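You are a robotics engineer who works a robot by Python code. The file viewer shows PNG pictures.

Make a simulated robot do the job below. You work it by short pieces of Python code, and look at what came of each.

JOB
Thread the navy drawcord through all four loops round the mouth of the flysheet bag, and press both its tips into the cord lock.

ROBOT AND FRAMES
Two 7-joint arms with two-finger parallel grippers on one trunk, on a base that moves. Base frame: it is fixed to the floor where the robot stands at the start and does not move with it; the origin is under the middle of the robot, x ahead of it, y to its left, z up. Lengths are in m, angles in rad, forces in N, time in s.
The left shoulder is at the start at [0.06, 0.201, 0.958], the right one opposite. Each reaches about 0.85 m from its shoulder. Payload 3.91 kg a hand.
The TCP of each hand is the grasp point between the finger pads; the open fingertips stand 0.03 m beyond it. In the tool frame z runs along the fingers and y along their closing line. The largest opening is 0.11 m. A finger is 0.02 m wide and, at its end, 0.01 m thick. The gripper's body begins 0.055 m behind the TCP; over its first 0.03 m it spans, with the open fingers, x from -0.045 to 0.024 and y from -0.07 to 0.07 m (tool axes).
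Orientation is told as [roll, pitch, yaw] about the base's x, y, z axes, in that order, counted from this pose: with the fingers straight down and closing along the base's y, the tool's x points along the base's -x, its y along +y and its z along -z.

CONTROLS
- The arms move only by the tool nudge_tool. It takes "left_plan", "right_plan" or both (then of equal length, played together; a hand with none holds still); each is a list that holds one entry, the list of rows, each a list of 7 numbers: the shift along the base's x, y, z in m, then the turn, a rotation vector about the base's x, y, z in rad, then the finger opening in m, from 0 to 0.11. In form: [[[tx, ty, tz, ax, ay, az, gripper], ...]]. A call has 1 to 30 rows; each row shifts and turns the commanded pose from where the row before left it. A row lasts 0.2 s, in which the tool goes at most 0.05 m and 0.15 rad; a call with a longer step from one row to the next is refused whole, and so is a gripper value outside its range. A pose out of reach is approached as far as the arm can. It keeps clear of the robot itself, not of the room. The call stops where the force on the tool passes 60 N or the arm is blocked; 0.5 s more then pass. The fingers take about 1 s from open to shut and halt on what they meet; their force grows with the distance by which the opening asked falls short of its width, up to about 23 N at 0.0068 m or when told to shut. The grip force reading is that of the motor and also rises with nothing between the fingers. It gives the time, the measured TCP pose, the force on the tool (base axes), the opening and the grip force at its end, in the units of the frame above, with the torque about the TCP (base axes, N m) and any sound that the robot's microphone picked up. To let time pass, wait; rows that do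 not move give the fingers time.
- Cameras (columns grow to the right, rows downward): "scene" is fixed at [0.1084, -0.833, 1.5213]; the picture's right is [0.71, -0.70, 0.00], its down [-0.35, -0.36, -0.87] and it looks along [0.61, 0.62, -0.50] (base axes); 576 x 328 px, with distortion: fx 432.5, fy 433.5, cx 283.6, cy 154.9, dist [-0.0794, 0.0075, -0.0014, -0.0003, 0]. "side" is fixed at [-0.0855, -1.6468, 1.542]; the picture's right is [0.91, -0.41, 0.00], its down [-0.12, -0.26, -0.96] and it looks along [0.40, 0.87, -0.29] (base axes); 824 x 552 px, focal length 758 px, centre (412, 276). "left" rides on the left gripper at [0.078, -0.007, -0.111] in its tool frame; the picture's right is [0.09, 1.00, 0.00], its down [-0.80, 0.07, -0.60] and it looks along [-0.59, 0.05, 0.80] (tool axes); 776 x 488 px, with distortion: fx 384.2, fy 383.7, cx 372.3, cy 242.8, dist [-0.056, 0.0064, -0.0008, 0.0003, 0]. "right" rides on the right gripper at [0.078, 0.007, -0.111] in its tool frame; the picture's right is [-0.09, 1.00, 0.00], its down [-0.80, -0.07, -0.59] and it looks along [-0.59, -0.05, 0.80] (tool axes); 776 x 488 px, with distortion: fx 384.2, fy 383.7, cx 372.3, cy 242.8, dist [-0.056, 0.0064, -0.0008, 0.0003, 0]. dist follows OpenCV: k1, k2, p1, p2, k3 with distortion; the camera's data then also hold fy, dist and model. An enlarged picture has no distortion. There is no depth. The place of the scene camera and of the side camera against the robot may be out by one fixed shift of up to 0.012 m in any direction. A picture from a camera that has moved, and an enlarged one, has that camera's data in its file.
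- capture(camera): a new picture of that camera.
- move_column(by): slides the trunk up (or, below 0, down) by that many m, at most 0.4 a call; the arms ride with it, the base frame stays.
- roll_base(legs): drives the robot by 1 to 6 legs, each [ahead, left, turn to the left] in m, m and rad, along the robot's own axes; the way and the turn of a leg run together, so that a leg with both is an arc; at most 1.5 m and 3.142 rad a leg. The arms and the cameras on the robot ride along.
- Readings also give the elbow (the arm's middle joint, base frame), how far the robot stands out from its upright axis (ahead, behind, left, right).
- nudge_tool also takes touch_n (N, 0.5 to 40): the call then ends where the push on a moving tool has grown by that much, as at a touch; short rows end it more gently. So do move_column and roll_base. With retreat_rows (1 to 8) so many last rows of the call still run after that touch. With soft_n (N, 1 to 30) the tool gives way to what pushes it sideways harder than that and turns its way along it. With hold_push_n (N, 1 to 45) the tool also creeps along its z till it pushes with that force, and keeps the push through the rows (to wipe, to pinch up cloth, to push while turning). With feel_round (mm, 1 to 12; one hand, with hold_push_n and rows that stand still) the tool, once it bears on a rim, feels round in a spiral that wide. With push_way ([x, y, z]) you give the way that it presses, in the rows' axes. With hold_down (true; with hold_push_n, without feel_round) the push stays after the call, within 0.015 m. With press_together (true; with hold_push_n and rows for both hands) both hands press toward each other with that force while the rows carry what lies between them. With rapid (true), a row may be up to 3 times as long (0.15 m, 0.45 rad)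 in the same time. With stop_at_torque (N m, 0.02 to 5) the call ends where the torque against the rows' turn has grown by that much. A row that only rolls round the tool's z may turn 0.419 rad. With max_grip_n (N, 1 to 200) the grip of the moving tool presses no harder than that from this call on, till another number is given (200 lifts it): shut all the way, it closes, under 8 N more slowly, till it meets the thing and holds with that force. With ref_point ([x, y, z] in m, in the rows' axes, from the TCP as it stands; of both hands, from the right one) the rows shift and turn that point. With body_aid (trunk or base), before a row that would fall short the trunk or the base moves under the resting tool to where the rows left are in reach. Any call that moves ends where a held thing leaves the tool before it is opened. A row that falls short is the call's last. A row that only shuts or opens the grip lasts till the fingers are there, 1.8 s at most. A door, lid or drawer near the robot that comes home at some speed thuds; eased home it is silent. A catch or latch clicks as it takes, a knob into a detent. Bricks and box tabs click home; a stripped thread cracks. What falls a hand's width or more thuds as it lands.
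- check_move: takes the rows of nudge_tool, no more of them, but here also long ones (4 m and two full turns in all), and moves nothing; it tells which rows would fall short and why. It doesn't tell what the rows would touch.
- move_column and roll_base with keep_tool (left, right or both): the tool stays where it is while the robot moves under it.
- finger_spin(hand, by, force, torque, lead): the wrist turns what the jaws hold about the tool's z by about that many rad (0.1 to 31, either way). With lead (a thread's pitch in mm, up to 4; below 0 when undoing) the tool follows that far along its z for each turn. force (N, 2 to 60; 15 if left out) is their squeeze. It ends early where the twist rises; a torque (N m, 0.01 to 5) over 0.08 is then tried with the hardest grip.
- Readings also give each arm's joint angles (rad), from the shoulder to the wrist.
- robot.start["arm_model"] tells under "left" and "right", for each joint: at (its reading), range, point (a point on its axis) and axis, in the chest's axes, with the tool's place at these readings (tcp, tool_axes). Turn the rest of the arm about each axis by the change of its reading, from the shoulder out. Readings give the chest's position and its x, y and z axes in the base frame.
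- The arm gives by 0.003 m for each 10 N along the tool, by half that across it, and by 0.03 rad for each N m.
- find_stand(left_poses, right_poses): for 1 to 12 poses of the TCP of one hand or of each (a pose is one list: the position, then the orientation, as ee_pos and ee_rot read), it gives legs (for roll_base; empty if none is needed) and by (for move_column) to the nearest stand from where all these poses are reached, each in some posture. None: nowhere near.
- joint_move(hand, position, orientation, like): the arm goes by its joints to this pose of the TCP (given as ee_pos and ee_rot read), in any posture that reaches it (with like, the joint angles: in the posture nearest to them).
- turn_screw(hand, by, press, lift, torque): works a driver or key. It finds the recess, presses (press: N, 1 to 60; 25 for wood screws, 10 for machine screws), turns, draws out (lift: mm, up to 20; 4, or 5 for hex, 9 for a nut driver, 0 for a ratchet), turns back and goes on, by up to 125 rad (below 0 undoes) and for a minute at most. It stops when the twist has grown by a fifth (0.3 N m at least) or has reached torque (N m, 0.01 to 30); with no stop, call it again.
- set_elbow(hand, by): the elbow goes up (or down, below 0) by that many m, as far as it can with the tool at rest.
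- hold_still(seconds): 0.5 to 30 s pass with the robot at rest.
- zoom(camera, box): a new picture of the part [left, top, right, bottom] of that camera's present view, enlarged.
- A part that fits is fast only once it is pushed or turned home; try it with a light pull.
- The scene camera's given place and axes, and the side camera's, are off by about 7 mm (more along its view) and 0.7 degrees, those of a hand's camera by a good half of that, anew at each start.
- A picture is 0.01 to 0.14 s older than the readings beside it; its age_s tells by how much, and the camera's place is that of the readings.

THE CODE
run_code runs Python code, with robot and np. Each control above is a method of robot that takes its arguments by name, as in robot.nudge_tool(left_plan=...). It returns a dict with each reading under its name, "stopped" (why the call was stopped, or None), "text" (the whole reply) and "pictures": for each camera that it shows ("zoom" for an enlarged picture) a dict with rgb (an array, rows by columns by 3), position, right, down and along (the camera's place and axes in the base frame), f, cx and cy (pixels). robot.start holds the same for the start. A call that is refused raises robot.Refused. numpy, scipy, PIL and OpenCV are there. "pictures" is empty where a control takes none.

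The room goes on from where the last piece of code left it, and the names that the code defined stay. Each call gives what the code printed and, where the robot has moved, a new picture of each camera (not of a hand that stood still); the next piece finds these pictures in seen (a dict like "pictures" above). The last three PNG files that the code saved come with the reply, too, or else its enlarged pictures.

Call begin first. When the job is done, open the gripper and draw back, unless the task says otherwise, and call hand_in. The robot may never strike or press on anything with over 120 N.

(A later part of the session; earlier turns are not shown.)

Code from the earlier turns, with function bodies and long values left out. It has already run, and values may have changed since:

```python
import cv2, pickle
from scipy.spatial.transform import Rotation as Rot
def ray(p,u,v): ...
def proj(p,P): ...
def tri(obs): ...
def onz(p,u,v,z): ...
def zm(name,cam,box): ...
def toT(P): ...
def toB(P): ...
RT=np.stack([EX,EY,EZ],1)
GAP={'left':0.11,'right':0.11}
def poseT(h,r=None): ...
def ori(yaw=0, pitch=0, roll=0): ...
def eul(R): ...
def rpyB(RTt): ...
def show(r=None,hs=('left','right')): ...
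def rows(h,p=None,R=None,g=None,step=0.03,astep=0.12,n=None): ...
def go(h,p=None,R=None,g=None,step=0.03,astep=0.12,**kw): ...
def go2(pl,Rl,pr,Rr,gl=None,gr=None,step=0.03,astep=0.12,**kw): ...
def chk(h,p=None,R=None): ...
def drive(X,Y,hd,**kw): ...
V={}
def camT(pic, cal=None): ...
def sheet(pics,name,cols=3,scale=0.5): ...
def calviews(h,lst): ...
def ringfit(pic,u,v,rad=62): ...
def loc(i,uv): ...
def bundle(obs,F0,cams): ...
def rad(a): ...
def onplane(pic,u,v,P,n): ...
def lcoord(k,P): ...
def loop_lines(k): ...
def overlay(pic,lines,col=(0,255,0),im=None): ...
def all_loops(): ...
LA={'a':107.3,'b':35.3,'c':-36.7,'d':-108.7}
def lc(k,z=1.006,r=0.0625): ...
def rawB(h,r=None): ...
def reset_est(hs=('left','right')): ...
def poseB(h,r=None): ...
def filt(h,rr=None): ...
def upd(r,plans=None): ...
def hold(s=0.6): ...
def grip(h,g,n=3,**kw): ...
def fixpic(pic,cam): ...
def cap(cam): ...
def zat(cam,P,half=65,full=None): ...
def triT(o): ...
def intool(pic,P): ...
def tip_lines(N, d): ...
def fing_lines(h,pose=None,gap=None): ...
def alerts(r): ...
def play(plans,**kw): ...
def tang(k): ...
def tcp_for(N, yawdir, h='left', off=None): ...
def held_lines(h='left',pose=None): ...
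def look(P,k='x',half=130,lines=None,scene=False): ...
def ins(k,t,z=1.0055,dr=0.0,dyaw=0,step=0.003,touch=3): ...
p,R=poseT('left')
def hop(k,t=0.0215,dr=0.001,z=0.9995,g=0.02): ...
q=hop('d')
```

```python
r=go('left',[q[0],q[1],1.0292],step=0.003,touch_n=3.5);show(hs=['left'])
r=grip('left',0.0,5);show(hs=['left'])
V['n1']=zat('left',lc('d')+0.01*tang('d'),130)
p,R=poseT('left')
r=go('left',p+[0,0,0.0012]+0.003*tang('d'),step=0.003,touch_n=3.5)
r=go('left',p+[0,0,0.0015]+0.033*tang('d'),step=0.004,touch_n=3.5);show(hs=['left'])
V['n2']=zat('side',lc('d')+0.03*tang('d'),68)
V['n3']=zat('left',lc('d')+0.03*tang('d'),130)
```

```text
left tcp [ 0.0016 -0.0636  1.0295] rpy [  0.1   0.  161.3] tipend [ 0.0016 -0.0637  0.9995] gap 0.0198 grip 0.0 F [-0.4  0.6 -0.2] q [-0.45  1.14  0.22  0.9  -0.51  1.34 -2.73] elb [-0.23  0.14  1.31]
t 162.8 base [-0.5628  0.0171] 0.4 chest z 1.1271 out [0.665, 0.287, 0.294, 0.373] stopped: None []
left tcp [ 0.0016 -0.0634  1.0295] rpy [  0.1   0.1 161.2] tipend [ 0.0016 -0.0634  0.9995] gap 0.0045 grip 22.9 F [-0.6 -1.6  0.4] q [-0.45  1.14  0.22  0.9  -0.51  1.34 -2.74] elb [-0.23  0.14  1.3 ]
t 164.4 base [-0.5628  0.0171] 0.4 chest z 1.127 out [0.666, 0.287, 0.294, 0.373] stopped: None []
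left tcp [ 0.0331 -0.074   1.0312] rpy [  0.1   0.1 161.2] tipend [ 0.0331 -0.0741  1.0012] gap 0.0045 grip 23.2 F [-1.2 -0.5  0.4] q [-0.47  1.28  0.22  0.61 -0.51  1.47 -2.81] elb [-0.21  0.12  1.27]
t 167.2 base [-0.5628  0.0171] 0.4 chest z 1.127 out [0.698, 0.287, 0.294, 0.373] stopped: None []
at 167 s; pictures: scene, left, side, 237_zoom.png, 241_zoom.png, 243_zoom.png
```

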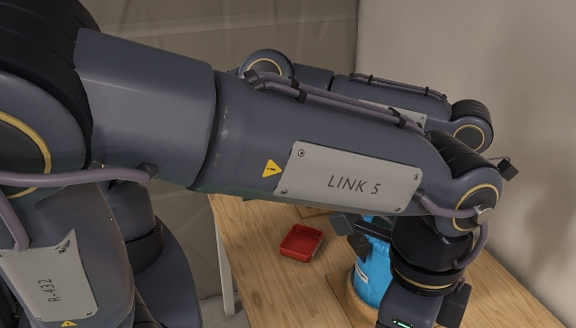

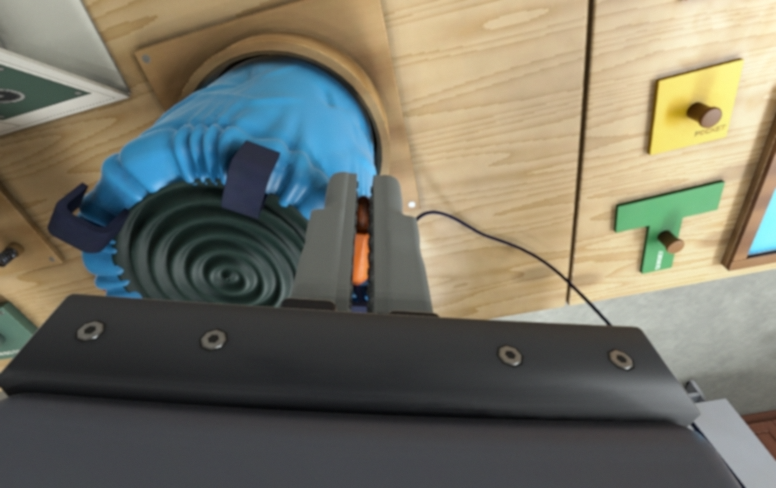

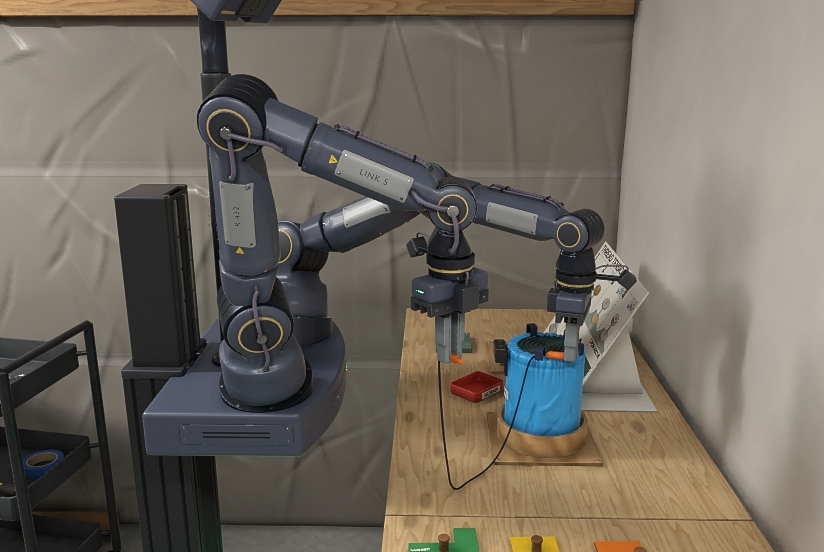

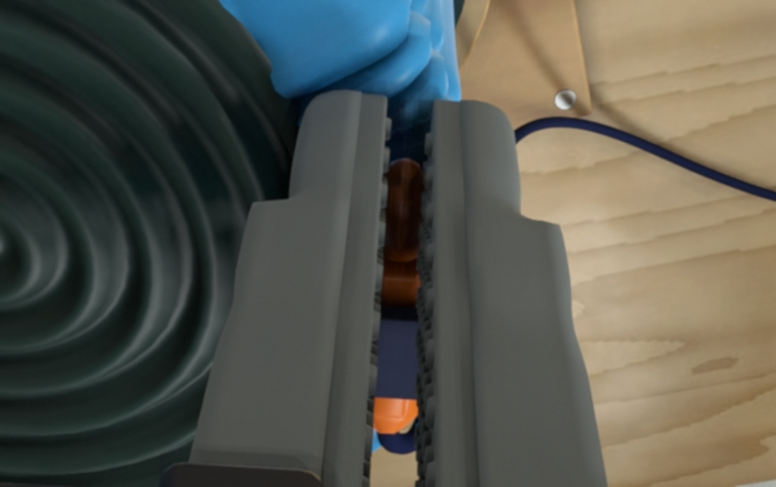

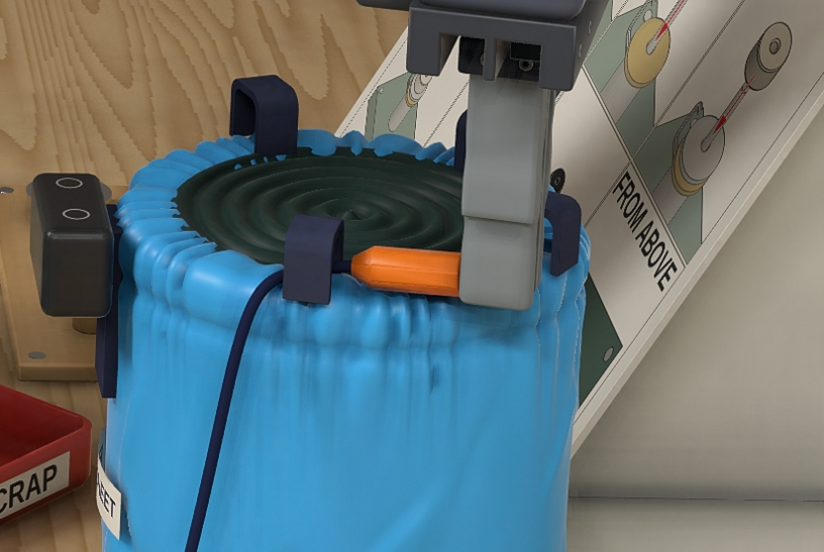

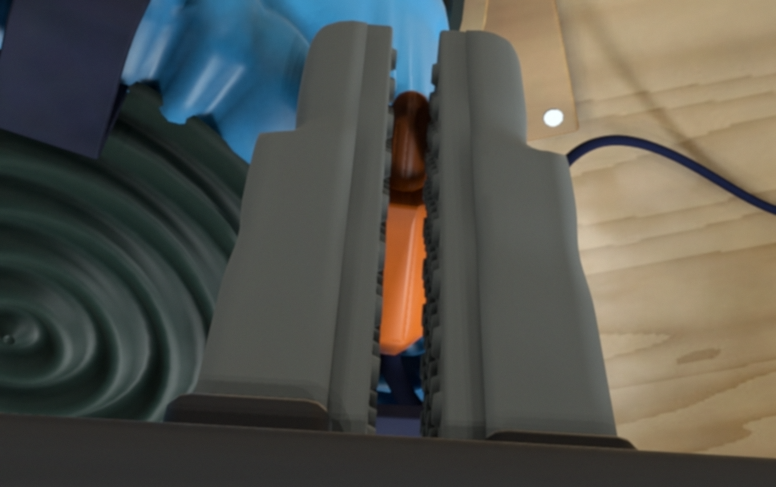

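```python
def path(h,wps,step=0.006,astep=0.06,**kw):
    # wps: list of (p,R) in the table frame
    p0,Ra=poseB(h);rr=[]
    for p,R in wps:
        pb=toB(p);Rb=RT@R;d=pb-p0;w=Rot.from_matrix(Rb@Ra.T).as_rotvec()
        n=max(1,int(np.ceil(np.linalg.norm(d)/step)),int(np.ceil(np.linalg.norm(w)/astep)))
        rr+=[[float(x) for x in list(d/n)+list(w/n)+[GAP[h]]]]*n;p0,Ra=pb,Rb
    return play({h:rr},**kw)
def lp(k,t,rr,z): return lc(k,z,0.0625+rr)+t*tang(k)
def noseheld(k,t,rr,z,dh):
    # tip held by the nose: rear end at loop coords (t, rr), TCP height z, heading dh inward of the tangent
    hd=LA[k]+90+dh
    return lp(k,t,rr,z)+0.045*rad(hd),ori(hd-180)
def laydown(k):
    return path('left',[noseheld(k,0.016,0.0,1.040,0),noseheld(k,0.022,-0.005,1.052,15),noseheld(k,0.024,-0.018,1.052,55),noseheld(k,0.019,-0.023,1.052,78),noseheld(k,0.019,-0.023,1.036,78)],step=0.004,astep=0.05,touch_n=4)
print(lp('d',0.019,-0.023,0))
r=laydown('d');show(hs=['left'])
p,R=poseT('left')
r=go('left',[p[0],p[1],1.029],step=0.001,touch_n=2.5);show(hs=['left'])
look(p+[-0.01,-0.015,-0.025],'l1',half=160)
```

```text
[ 0.0072 -0.0401  0.    ]
left tcp [ 0.0301 -0.0016  1.0355] rpy [  -0.1    0.  -120.6] tipend [ 0.03   -0.0016  1.0055] gap 0.0045 grip 23.1 F [-0.4 -0.1 -0.5] q [-0.42  1.09  0.03  0.9  -0.36  1.33 -1.55] elb [-0.23  0.16  1.32]
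t 176.2 base [-0.5628  0.0171] 0.4 chest z 1.127 out [0.653, 0.287, 0.293, 0.373] stopped: None []
STOPPED stopped in row 7 (left hand): the force on the tool changed by as much as was asked; the commanded pose now lies on the row's line, as far along as the tool got
left tcp [ 0.0303 -0.0021  1.0312] rpy [  -0.1    0.1 -120.6] tipend [ 0.0303 -0.002   1.0012] gap 0.0045 grip 23.1 F [-0.1 -0.5 -0.3] q [-0.42  1.09  0.03  0.9  -0.36  1.32 -1.55] elb [-0.23  0.16  1.31]
t 178.2 base [-0.5628  0.0171] 0.4 chest z 1.127 out [0.654, 0.287, 0.293, 0.373] stopped: stopped in row 7 (left hand): the force on the tool changed by as much as was asked; the commanded pose now lies on the row's line, as far along as the tool got []
at 178 s; pictures: scene, left, side, 249_zoom.png, 251_zoom.png
```

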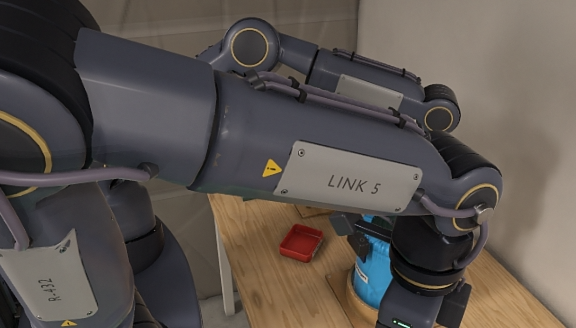

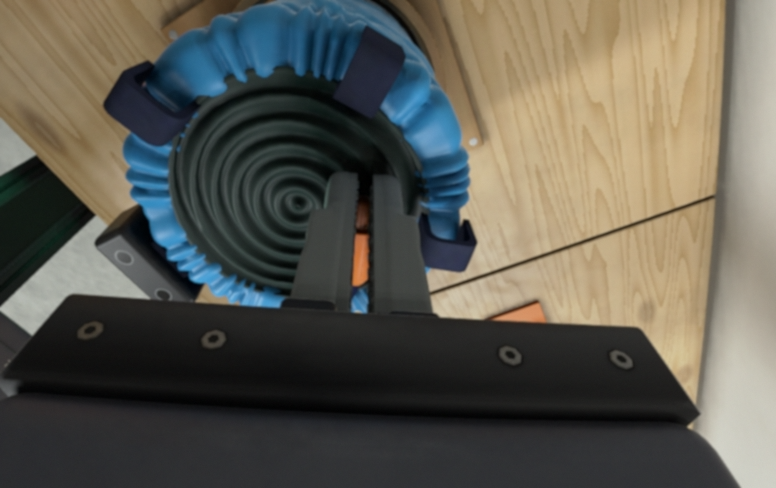

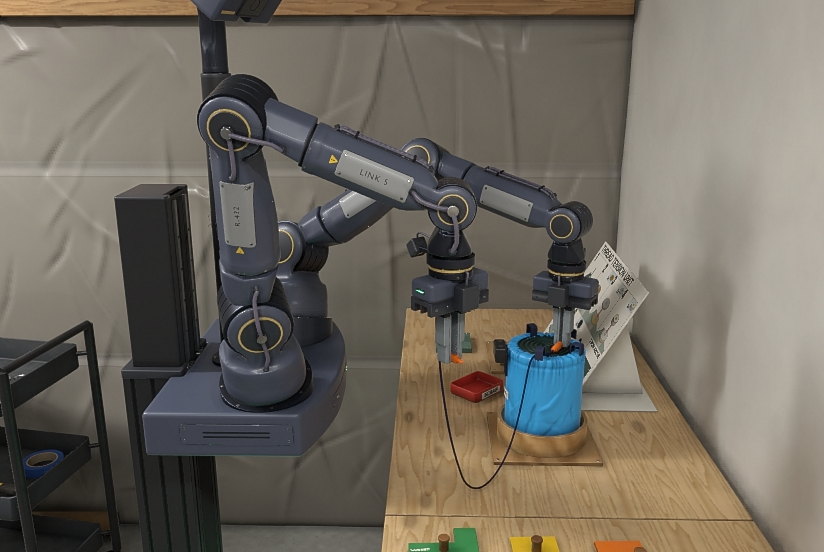

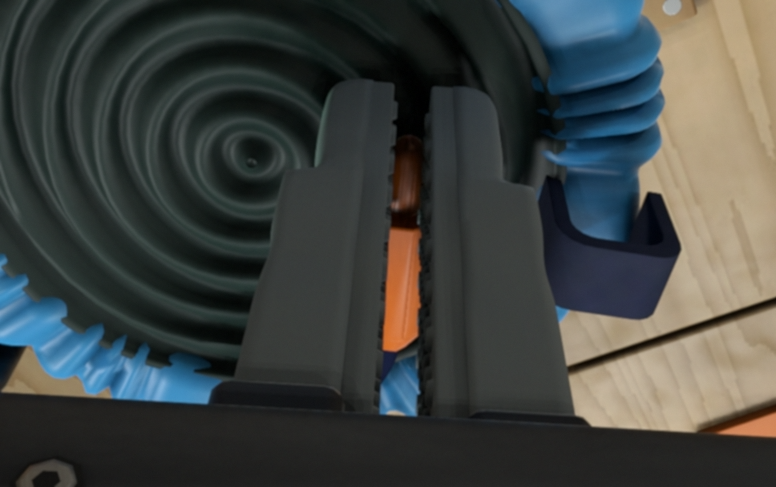

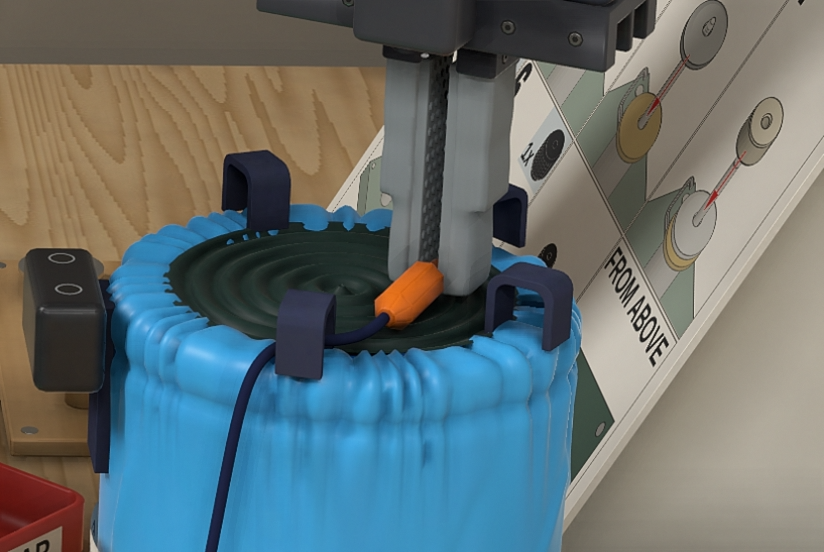

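```python
def letgo_back():
    p,R=poseT('left')
    r=grip('left',0.012,2);r=grip('left',0.021,2)
    r=go('left',[p[0],p[1],1.052],step=0.006)
    r=go('left',np.array([p[0],p[1],1.052])-0.035*R[:,0],step=0.012);show(hs=['left'])
    look(p-0.02*R[:,0]+[0,0,-0.026],'l2',half=130)
letgo_back()
```

```text
left tcp [ 0.0124 -0.0323  1.052 ] rpy [  -0.1    0.1 -120.7] tipend [ 0.0124 -0.0322  1.022 ] gap 0.0207 grip 0.0 F [-0.8 -0.  -0.4] q [-0.48  1.08  0.04  0.9  -0.35  1.36 -1.49] elb [-0.24  0.14  1.32]
t 182.2 base [-0.5628  0.0171] 0.4 chest z 1.127 out [0.635, 0.287, 0.294, 0.373] stopped: None []
at 182 s; pictures: scene, left, side, 258_zoom.png, 260_zoom.png
```

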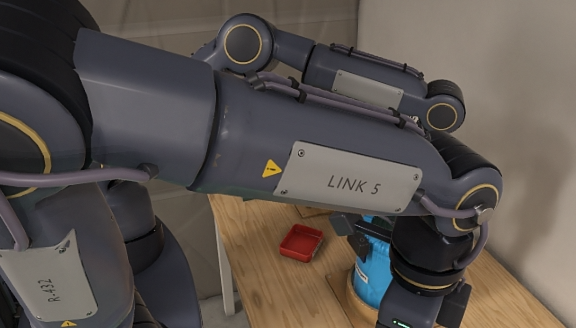

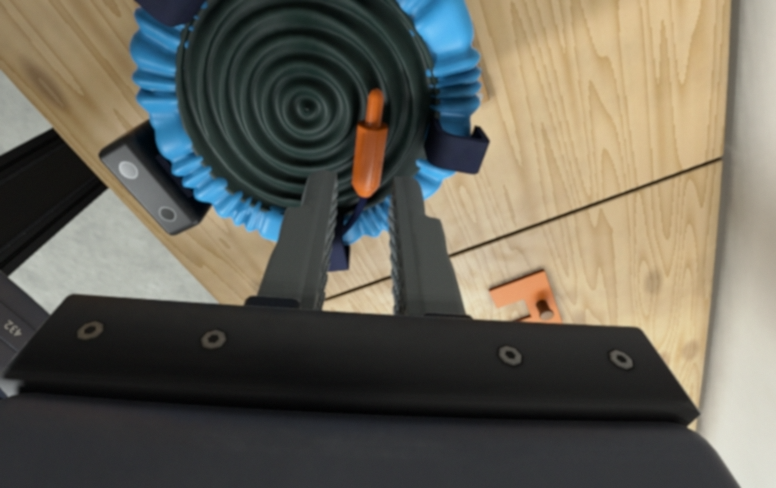

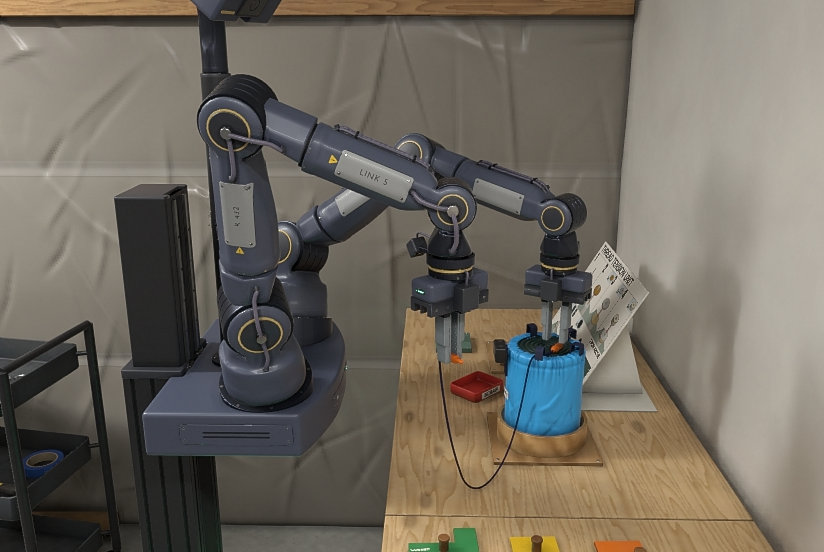

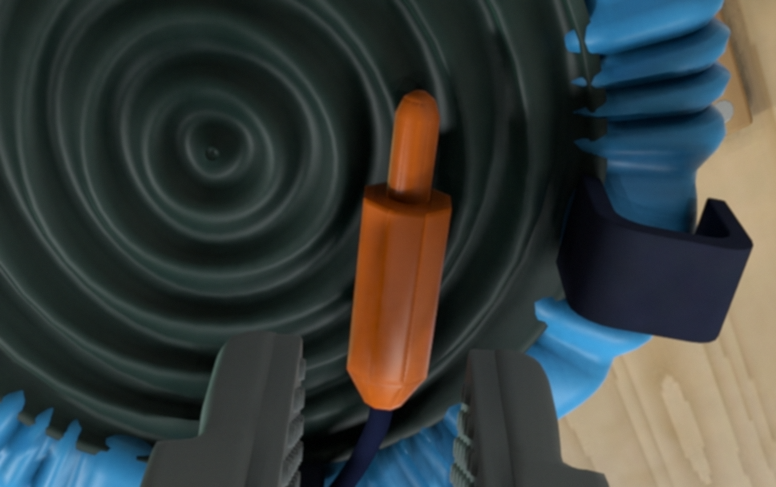

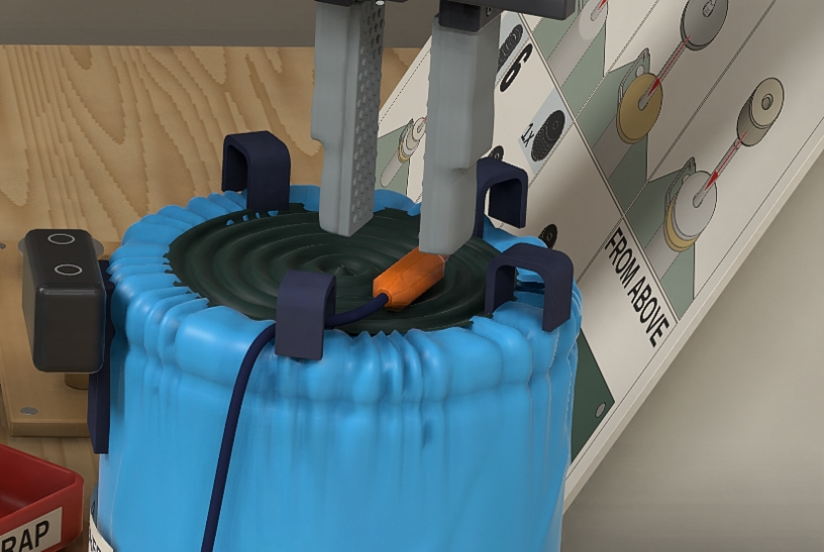

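```python
def omask(pic):
    hsv=cv2.cvtColor(np.ascontiguousarray(pic['rgb']),cv2.COLOR_RGB2HSV)
    return ((hsv[...,0]>=4)&(hsv[...,0]<=14)&(hsv[...,1]>150)&(hsv[...,2]>50)).astype(np.uint8)
def tipfind(pic,z,near=None):
    m=cv2.morphologyEx(omask(pic),cv2.MORPH_CLOSE,np.ones((7,7),np.uint8))
    n,lab,st,ce=cv2.connectedComponentsWithStats(m)
    i=1+np.argmax(st[1:,4]);vv,uu=np.nonzero(lab==i)
    c=camT(pic);x=(uu-c['cx'])/c['f'];y=(vv-c['cy'])/c['f']
    D=x[:,None]*c['right']+y[:,None]*c['down']+c['along'];P=c['position']+D*((z-c['position'][2])/D[:,2])[:,None]
    m0=P.mean(0);w,E=np.linalg.eigh(np.cov((P-m0)[:,:2].T));d=np.array([*E[:,1],0])
    if d@pic['tcp'][1][:,0]<0: d=-d
    s=(P-m0)@d
    return m0+d*s.max(),d,s.max()-s.min()
def rear_grasp(pic,z=1.004,back=0.0432):
    N,d,L=tipfind(pic,z);hd=np.degrees(np.arctan2(d[1],d[0]));print('nose',N,'heading',hd,'len',L)
    assert 0.043<L<0.052
    G=N-back*d;R=ori(hd-180)
    r=go('left',[G[0],G[1],1.045],R,step=0.006)
    r=go('left',[G[0],G[1],1.0294],R,step=0.003,touch_n=3.5)
    r=grip('left',0.0,5);show(hs=['left'])
    p,R=poseT('left')
    r=go('left',p+[0,0,0.006],step=0.003)
    p,R=poseT('left');a=zat('left',p+R@[0.017,0,0.025],130);V['h']=a
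    N,d,L=tipfind(a,p[2]-0.0254);print('in tool',intool(a,N),d@R,L)
    b=zat('side',p+R@[0.017,0,0.025],68);V['hs']=b
    lines=held_lines()+all_loops()
    sheet([overlay(a,lines),overlay(b,lines)],'a.png',2,1.0)
rear_grasp(V['l2'])
```

```text
nose [ 0.0335 -0.002   1.004 ] heading 56.959174408936725 len 0.04874505418312311
left tcp [ 0.0099 -0.0381  1.0294] rpy [   0.   -0. -123.] tipend [ 0.0099 -0.0381  0.9994] gap 0.0111 grip 22.1 F [ 0.5 -0.8 -0.2] q [-0.48  1.1   0.05  0.93 -0.36  1.3  -1.51] elb [-0.24  0.14  1.31]
t 186.3 base [-0.5628  0.0171] 0.4 chest z 1.127 out [0.633, 0.287, 0.294, 0.373] stopped: None []
in tool [0.0427 0.0007 0.0254] [ 0.9995  0.0306 -0.0005] 0.048714828292663576
at 187 s; pictures: scene, left, side, a.png
```

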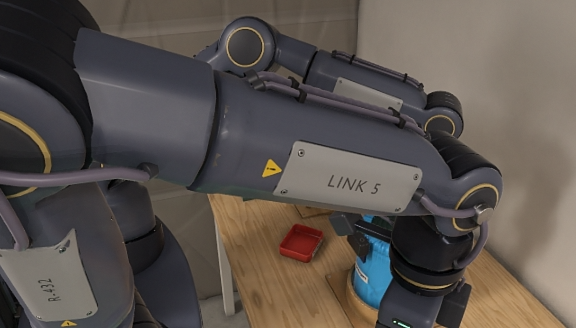

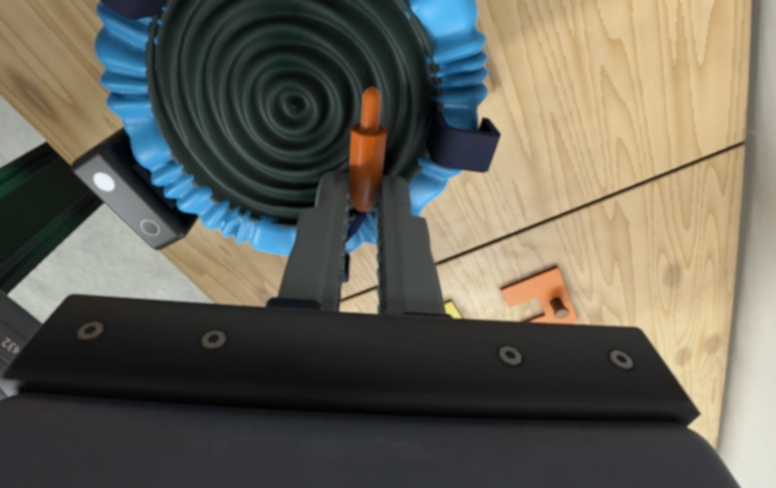

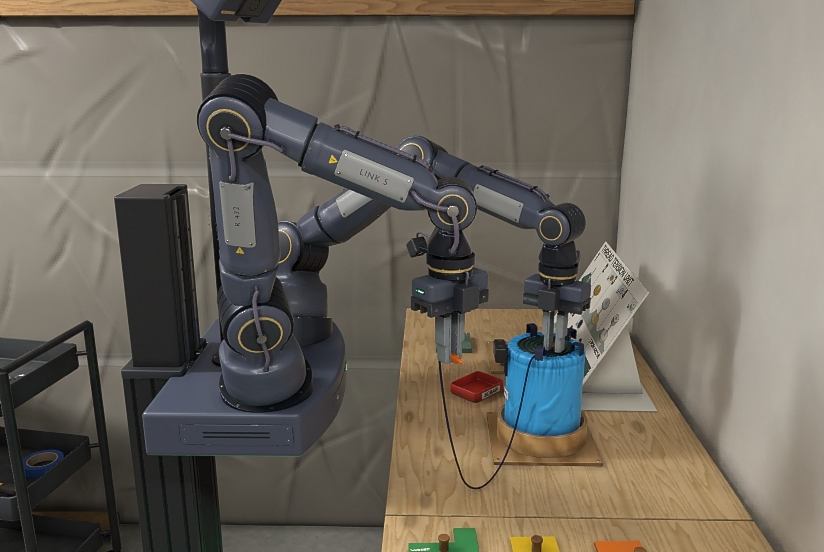

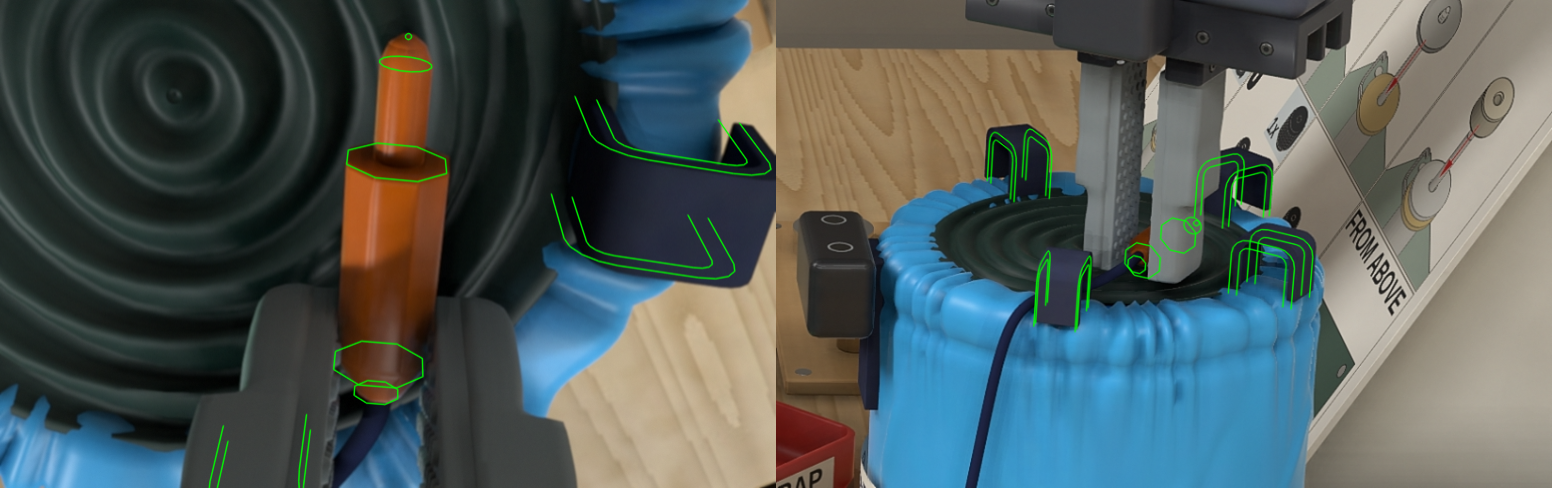

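```python
def approach(k,dr=0.0015):
    p,R=poseT('left');hd=LA[k]+90
    wp=[(np.array([p[0],p[1],1.053]),R),
        tcp_for(lp(k,-0.006,-0.004,1.027),hd-12),
        tcp_for(lp(k,-0.013,dr,1.025),hd-6),
        tcp_for(lp(k,-0.012,dr,1.008),hd)]
    r=path('left',wp,step=0.004,astep=0.05,touch_n=4);show(hs=['left'])
    look(lc(k)-0.015*tang(k),'i2',lines=all_loops()+held_lines())
approach('c')
```

```text
left tcp [ 0.0202 -0.0792  1.0328] rpy [  -0.     0.  -126.6] tipend [ 0.0202 -0.0792  1.0029] gap 0.0111 grip 22.5 F [ 0.8 -0.1 -0.7] q [-0.52  1.23  0.07  0.7  -0.37  1.41 -1.56] elb [-0.23  0.11  1.29]
t 191.8 base [-0.5628  0.0171] 0.4 chest z 1.127 out [0.646, 0.287, 0.295, 0.373] stopped: None []
at 192 s; pictures: scene, left, side, a.png
```

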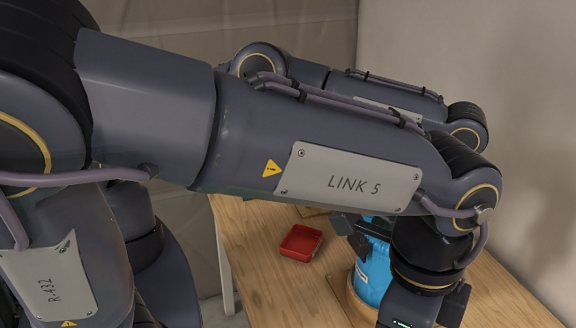

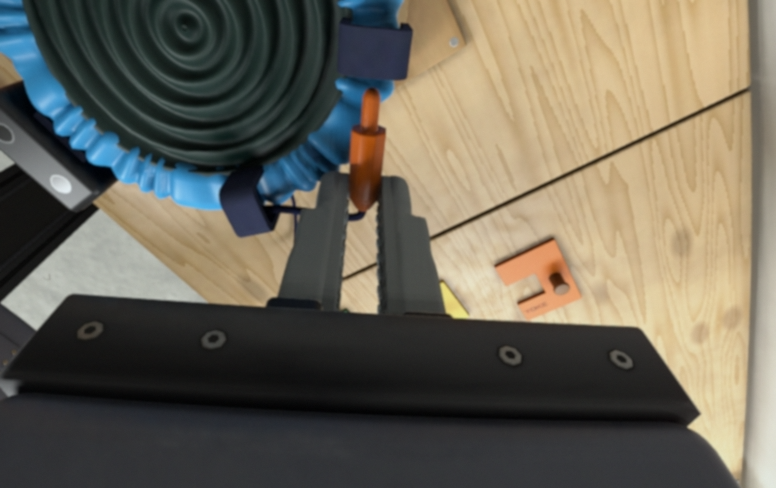

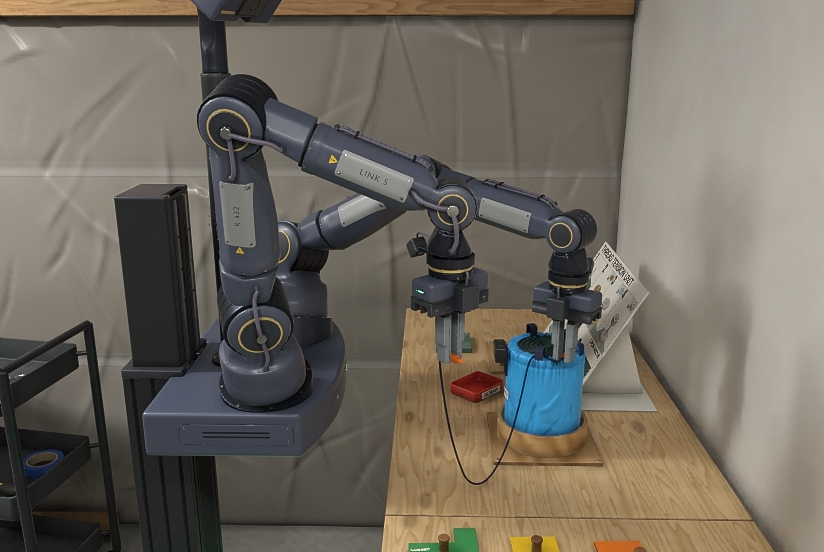

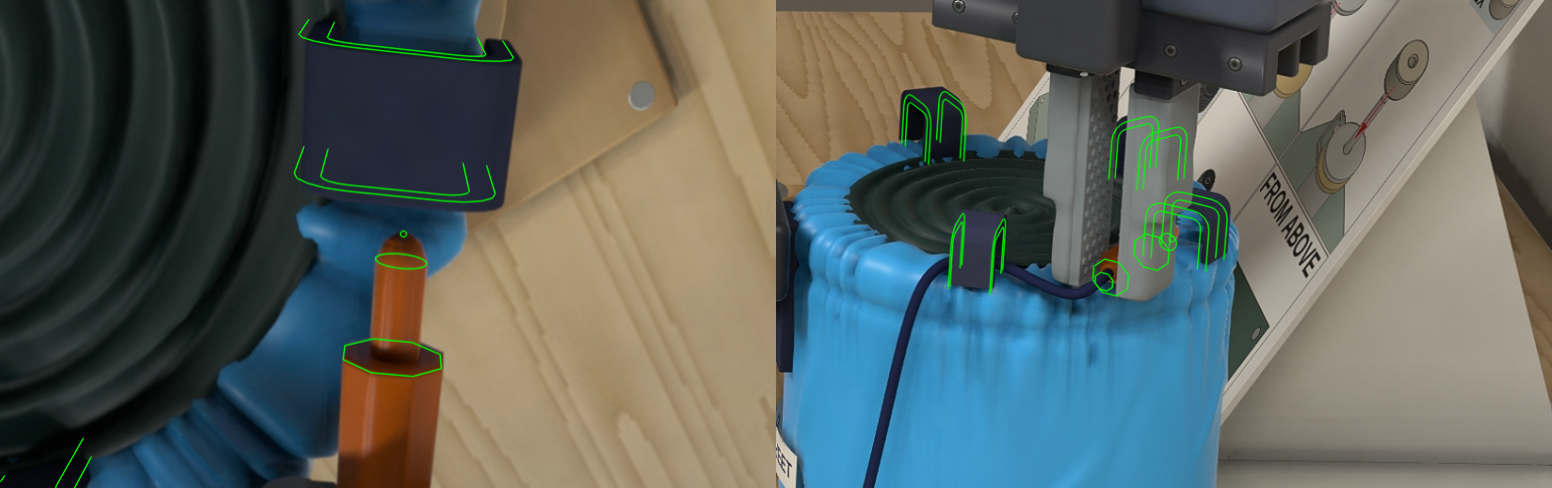

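```python
r=ins('c',-0.003,1.0062,0.001,touch=3.5)
if not r['stopped']: r=ins('c',0.0235,1.0058,0.001,touch=3.5)
show(hs=['left'])
look(lc('c')-0.004*tang('c'),'i3')
```

```text
left tcp [ 0.0415 -0.0494  1.0316] rpy [  -0.     0.  -126.7] tipend [ 0.0415 -0.0494  1.0017] gap 0.0111 grip 23.0 F [0.2 0.7 0.2] q [-0.47  1.24  0.07  0.65 -0.38  1.44 -1.63] elb [-0.22  0.12  1.28]
t 195.2 base [-0.5628  0.0171] 0.4 chest z 1.127 out [0.668, 0.287, 0.294, 0.373] stopped: None []
at 195 s; pictures: scene, left, side, 280_zoom.png, 282_zoom.png
```

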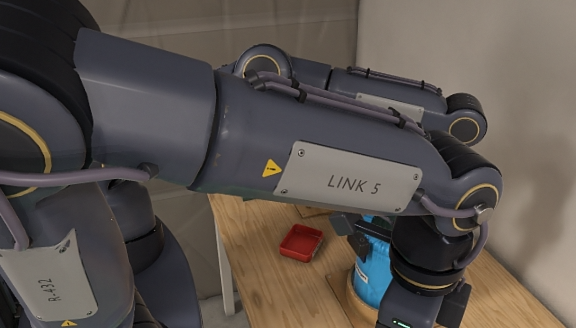

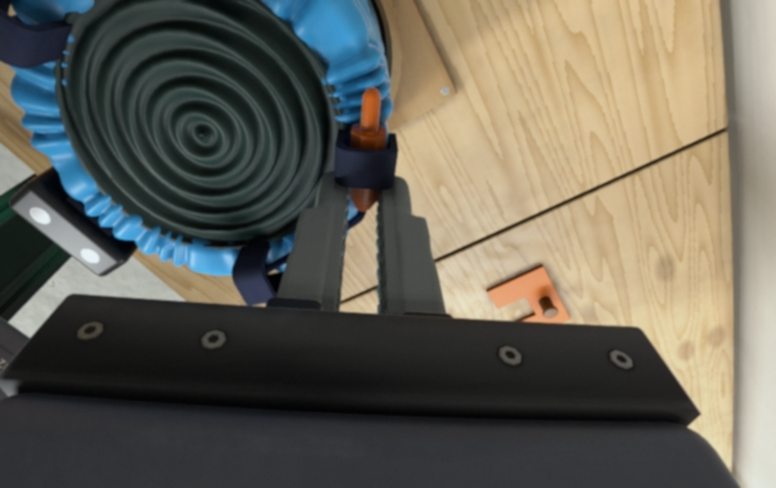

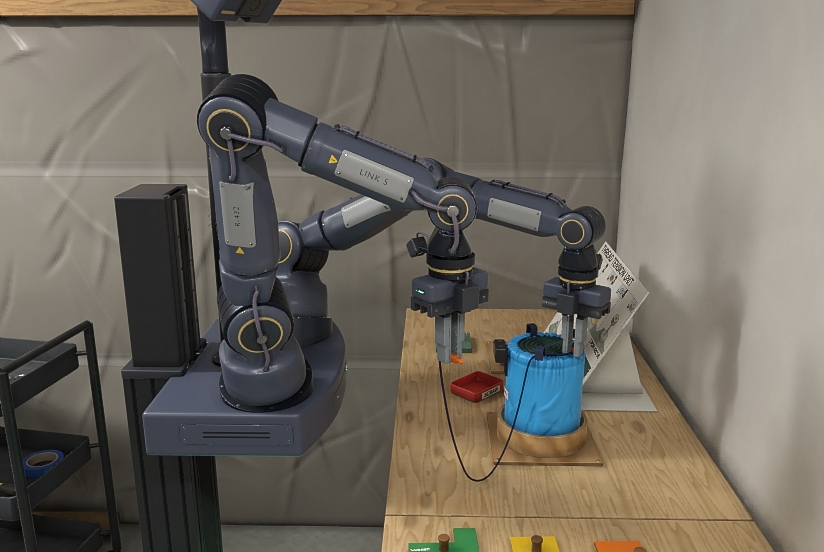

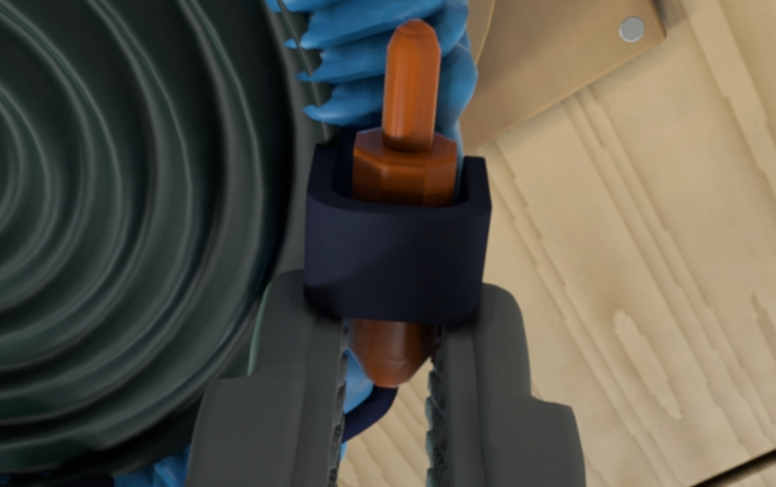

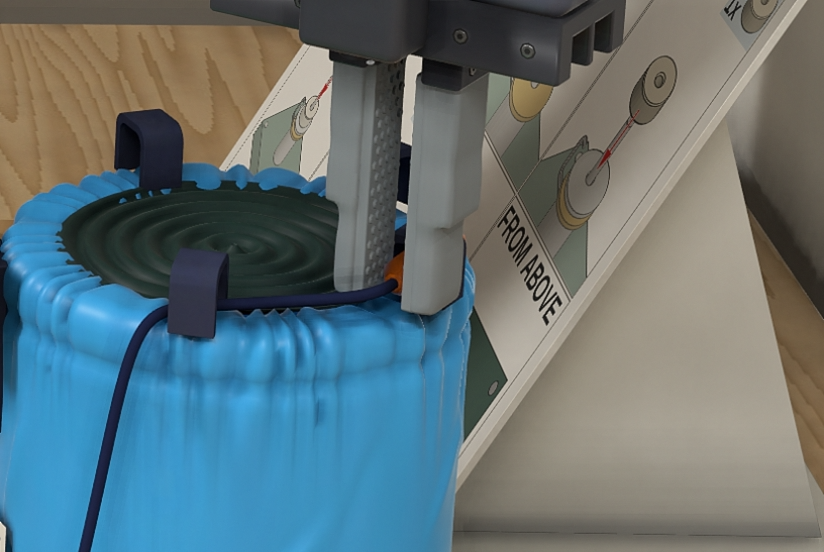

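```python
def settle_release():
    p,R=poseT('left')
    r=go('left',[p[0],p[1],1.0292],step=0.001,touch_n=3)
    r=grip('left',0.0155,4)
settle_release()
V['i5']=zat('left',lc('c'),130)
q=hop('c')
r=go('left',[q[0],q[1],1.042],step=0.005,touch_n=3.5);show(hs=['left'])
look(lc('c')+0.01*tang('c'),'i6')
```

```text
left tcp [ 0.0655 -0.0173  1.0421] rpy [  -0.1    0.  -126.7] tipend [ 0.0655 -0.0172  1.0121] gap 0.0198 grip 0.0 F [ 0.3 -0.9  1.2] q [-0.42  1.25  0.07  0.55 -0.38  1.5  -1.71] elb [-0.21  0.13  1.27]
t 201.9 base [-0.5628  0.0171] 0.4 chest z 1.127 out [0.692, 0.287, 0.293, 0.373] stopped: None []
at 202 s; pictures: scene, left, side, 287_zoom.png, 293_zoom.png, 295_zoom.png
```

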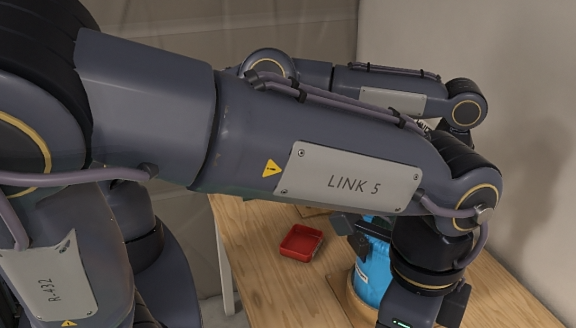

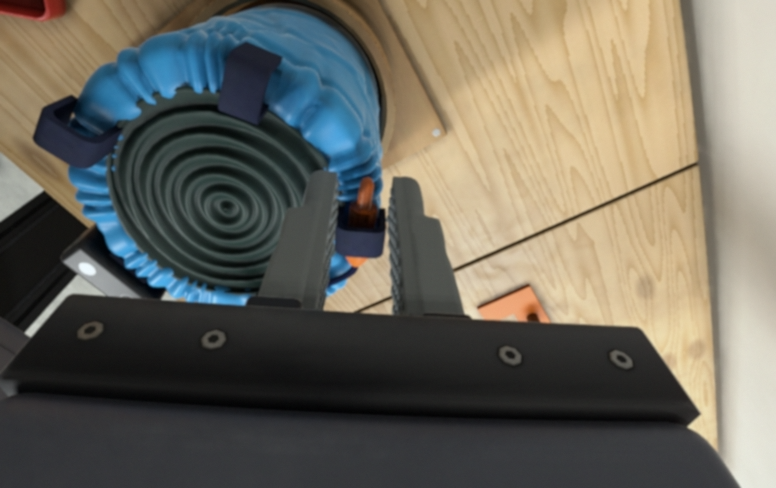

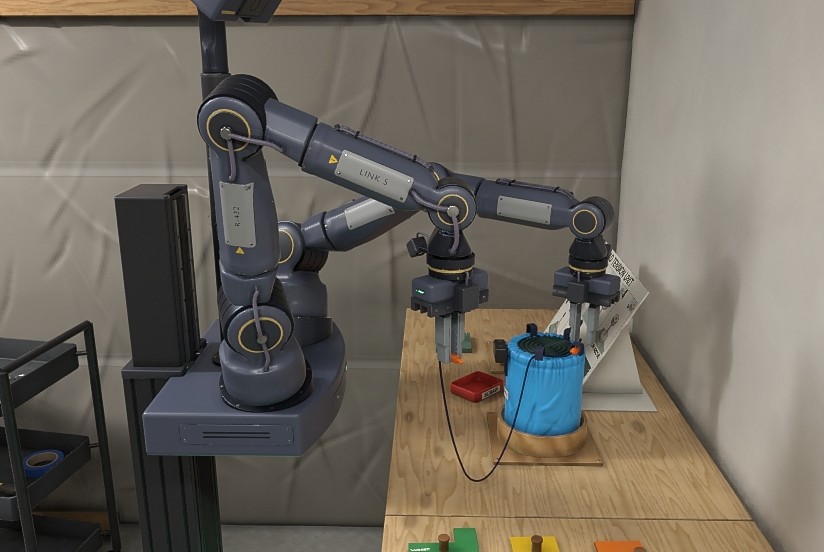

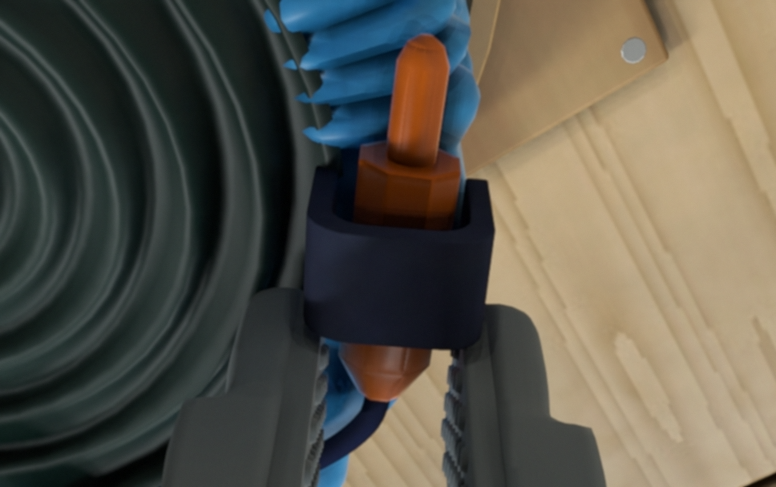

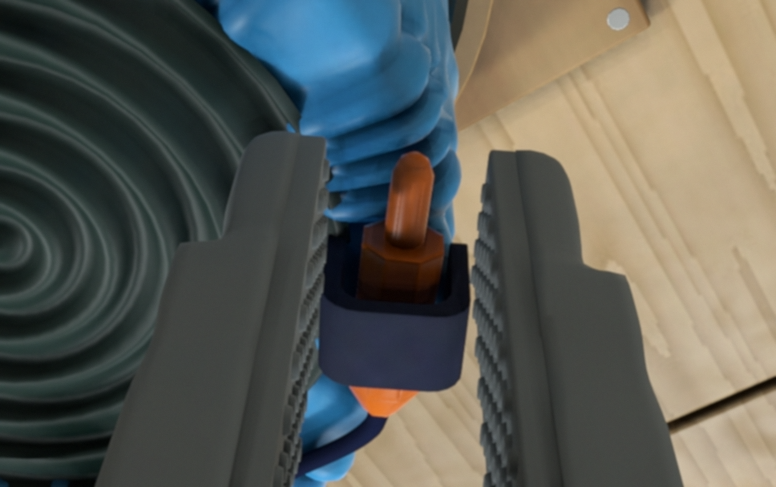

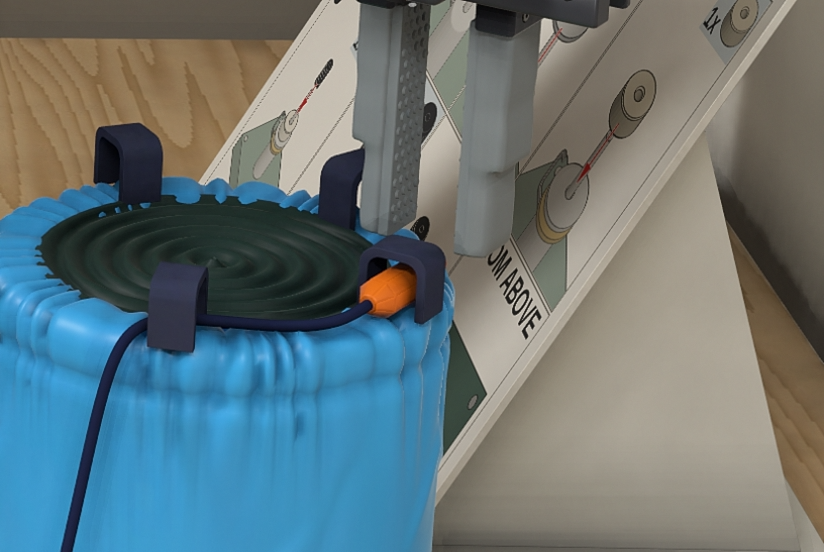

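```python
def nose_pull(k,q,dt=0.0):
    q=q+dt*tang(k)
    r=go('left',[q[0],q[1],1.0292],step=0.003,touch_n=3.5)
    r=grip('left',0.0,5);show(hs=['left'])
    assert 0.0035<r['left_finger_gap']<0.0065
    p,R=poseT('left')
    r=path('left',[(p+[0,0,0.0012]+0.003*tang(k),R),(p+[0,0,0.0015]+0.033*tang(k),R)],step=0.004,touch_n=4);show(hs=['left'])
    return r
p,R=poseT('left');chk('left',noseheld('c',0.022,-0.005,1.052,15)[0],R)
r=nose_pull('c',q,0.0008)
V['n2']=zat('side',lc('c'),68)
if not r['stopped']:
    r=laydown('c');show(hs=['left'])
    p,R=poseT('left')
    if not r['stopped']: r=go('left',[p[0],p[1],1.0297],step=0.001,touch_n=2.8);show(hs=['left'])
    look(p-0.02*R[:,0]+[0,0,-0.025],'l1',half=160)
```

```text
every row is in reach
left tcp [ 0.0661 -0.0165  1.0291] rpy [  -0.1    0.  -126.6] tipend [ 0.0661 -0.0164  0.9991] gap 0.0045 grip 23.5 F [-0.4  0.5 -0.2] q [-0.41  1.26  0.07  0.58 -0.38  1.46 -1.7 ] elb [-0.21  0.14  1.27]
t 205.0 base [-0.5628  0.0171] 0.4 chest z 1.127 out [0.692, 0.287, 0.293, 0.373] stopped: None []
left tcp [0.0861 0.01   1.0306] rpy [  -0.    -0.  -126.6] tipend [0.0861 0.01   1.0006] gap 0.0045 grip 22.8 F [-1.1 -0.7  0.3] q [-0.36  1.3   0.06  0.45 -0.38  1.52 -1.78] elb [-0.2   0.14  1.25]
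t 207.2 base [-0.5628  0.0171] 0.4 chest z 1.127 out [0.713, 0.287, 0.291, 0.373] stopped: None []
left tcp [0.0159 0.0281 1.0361] rpy [  0.1   0.  -48.9] tipend [0.0159 0.0282 1.0061] gap 0.0045 grip 23.4 F [ 0.2  0.5 -0.9] q [-0.48  0.99 -0.16  1.06 -0.21  1.23 -0.39] elb [-0.25  0.16  1.34]
t 215.4 base [-0.5628  0.0171] 0.4 chest z 1.127 out [0.636, 0.287, 0.294, 0.373] stopped: None []
left tcp [0.0158 0.0278 1.0298] rpy [  0.1  -0.  -49. ] tipend [0.0158 0.0279 0.9998] gap 0.0045 grip 23.1 F [ 0.4 -0.1 -0.3] q [-0.48  1.   -0.16  1.07 -0.21  1.21 -0.39] elb [-0.25  0.16  1.34]
t 217.3 base [-0.5628  0.0171] 0.4 chest z 1.127 out [0.636, 0.287, 0.294, 0.373] stopped: None []
at 217 s; pictures: scene, left, side, 302_zoom.png, 307_zoom.png, 309_zoom.png
```

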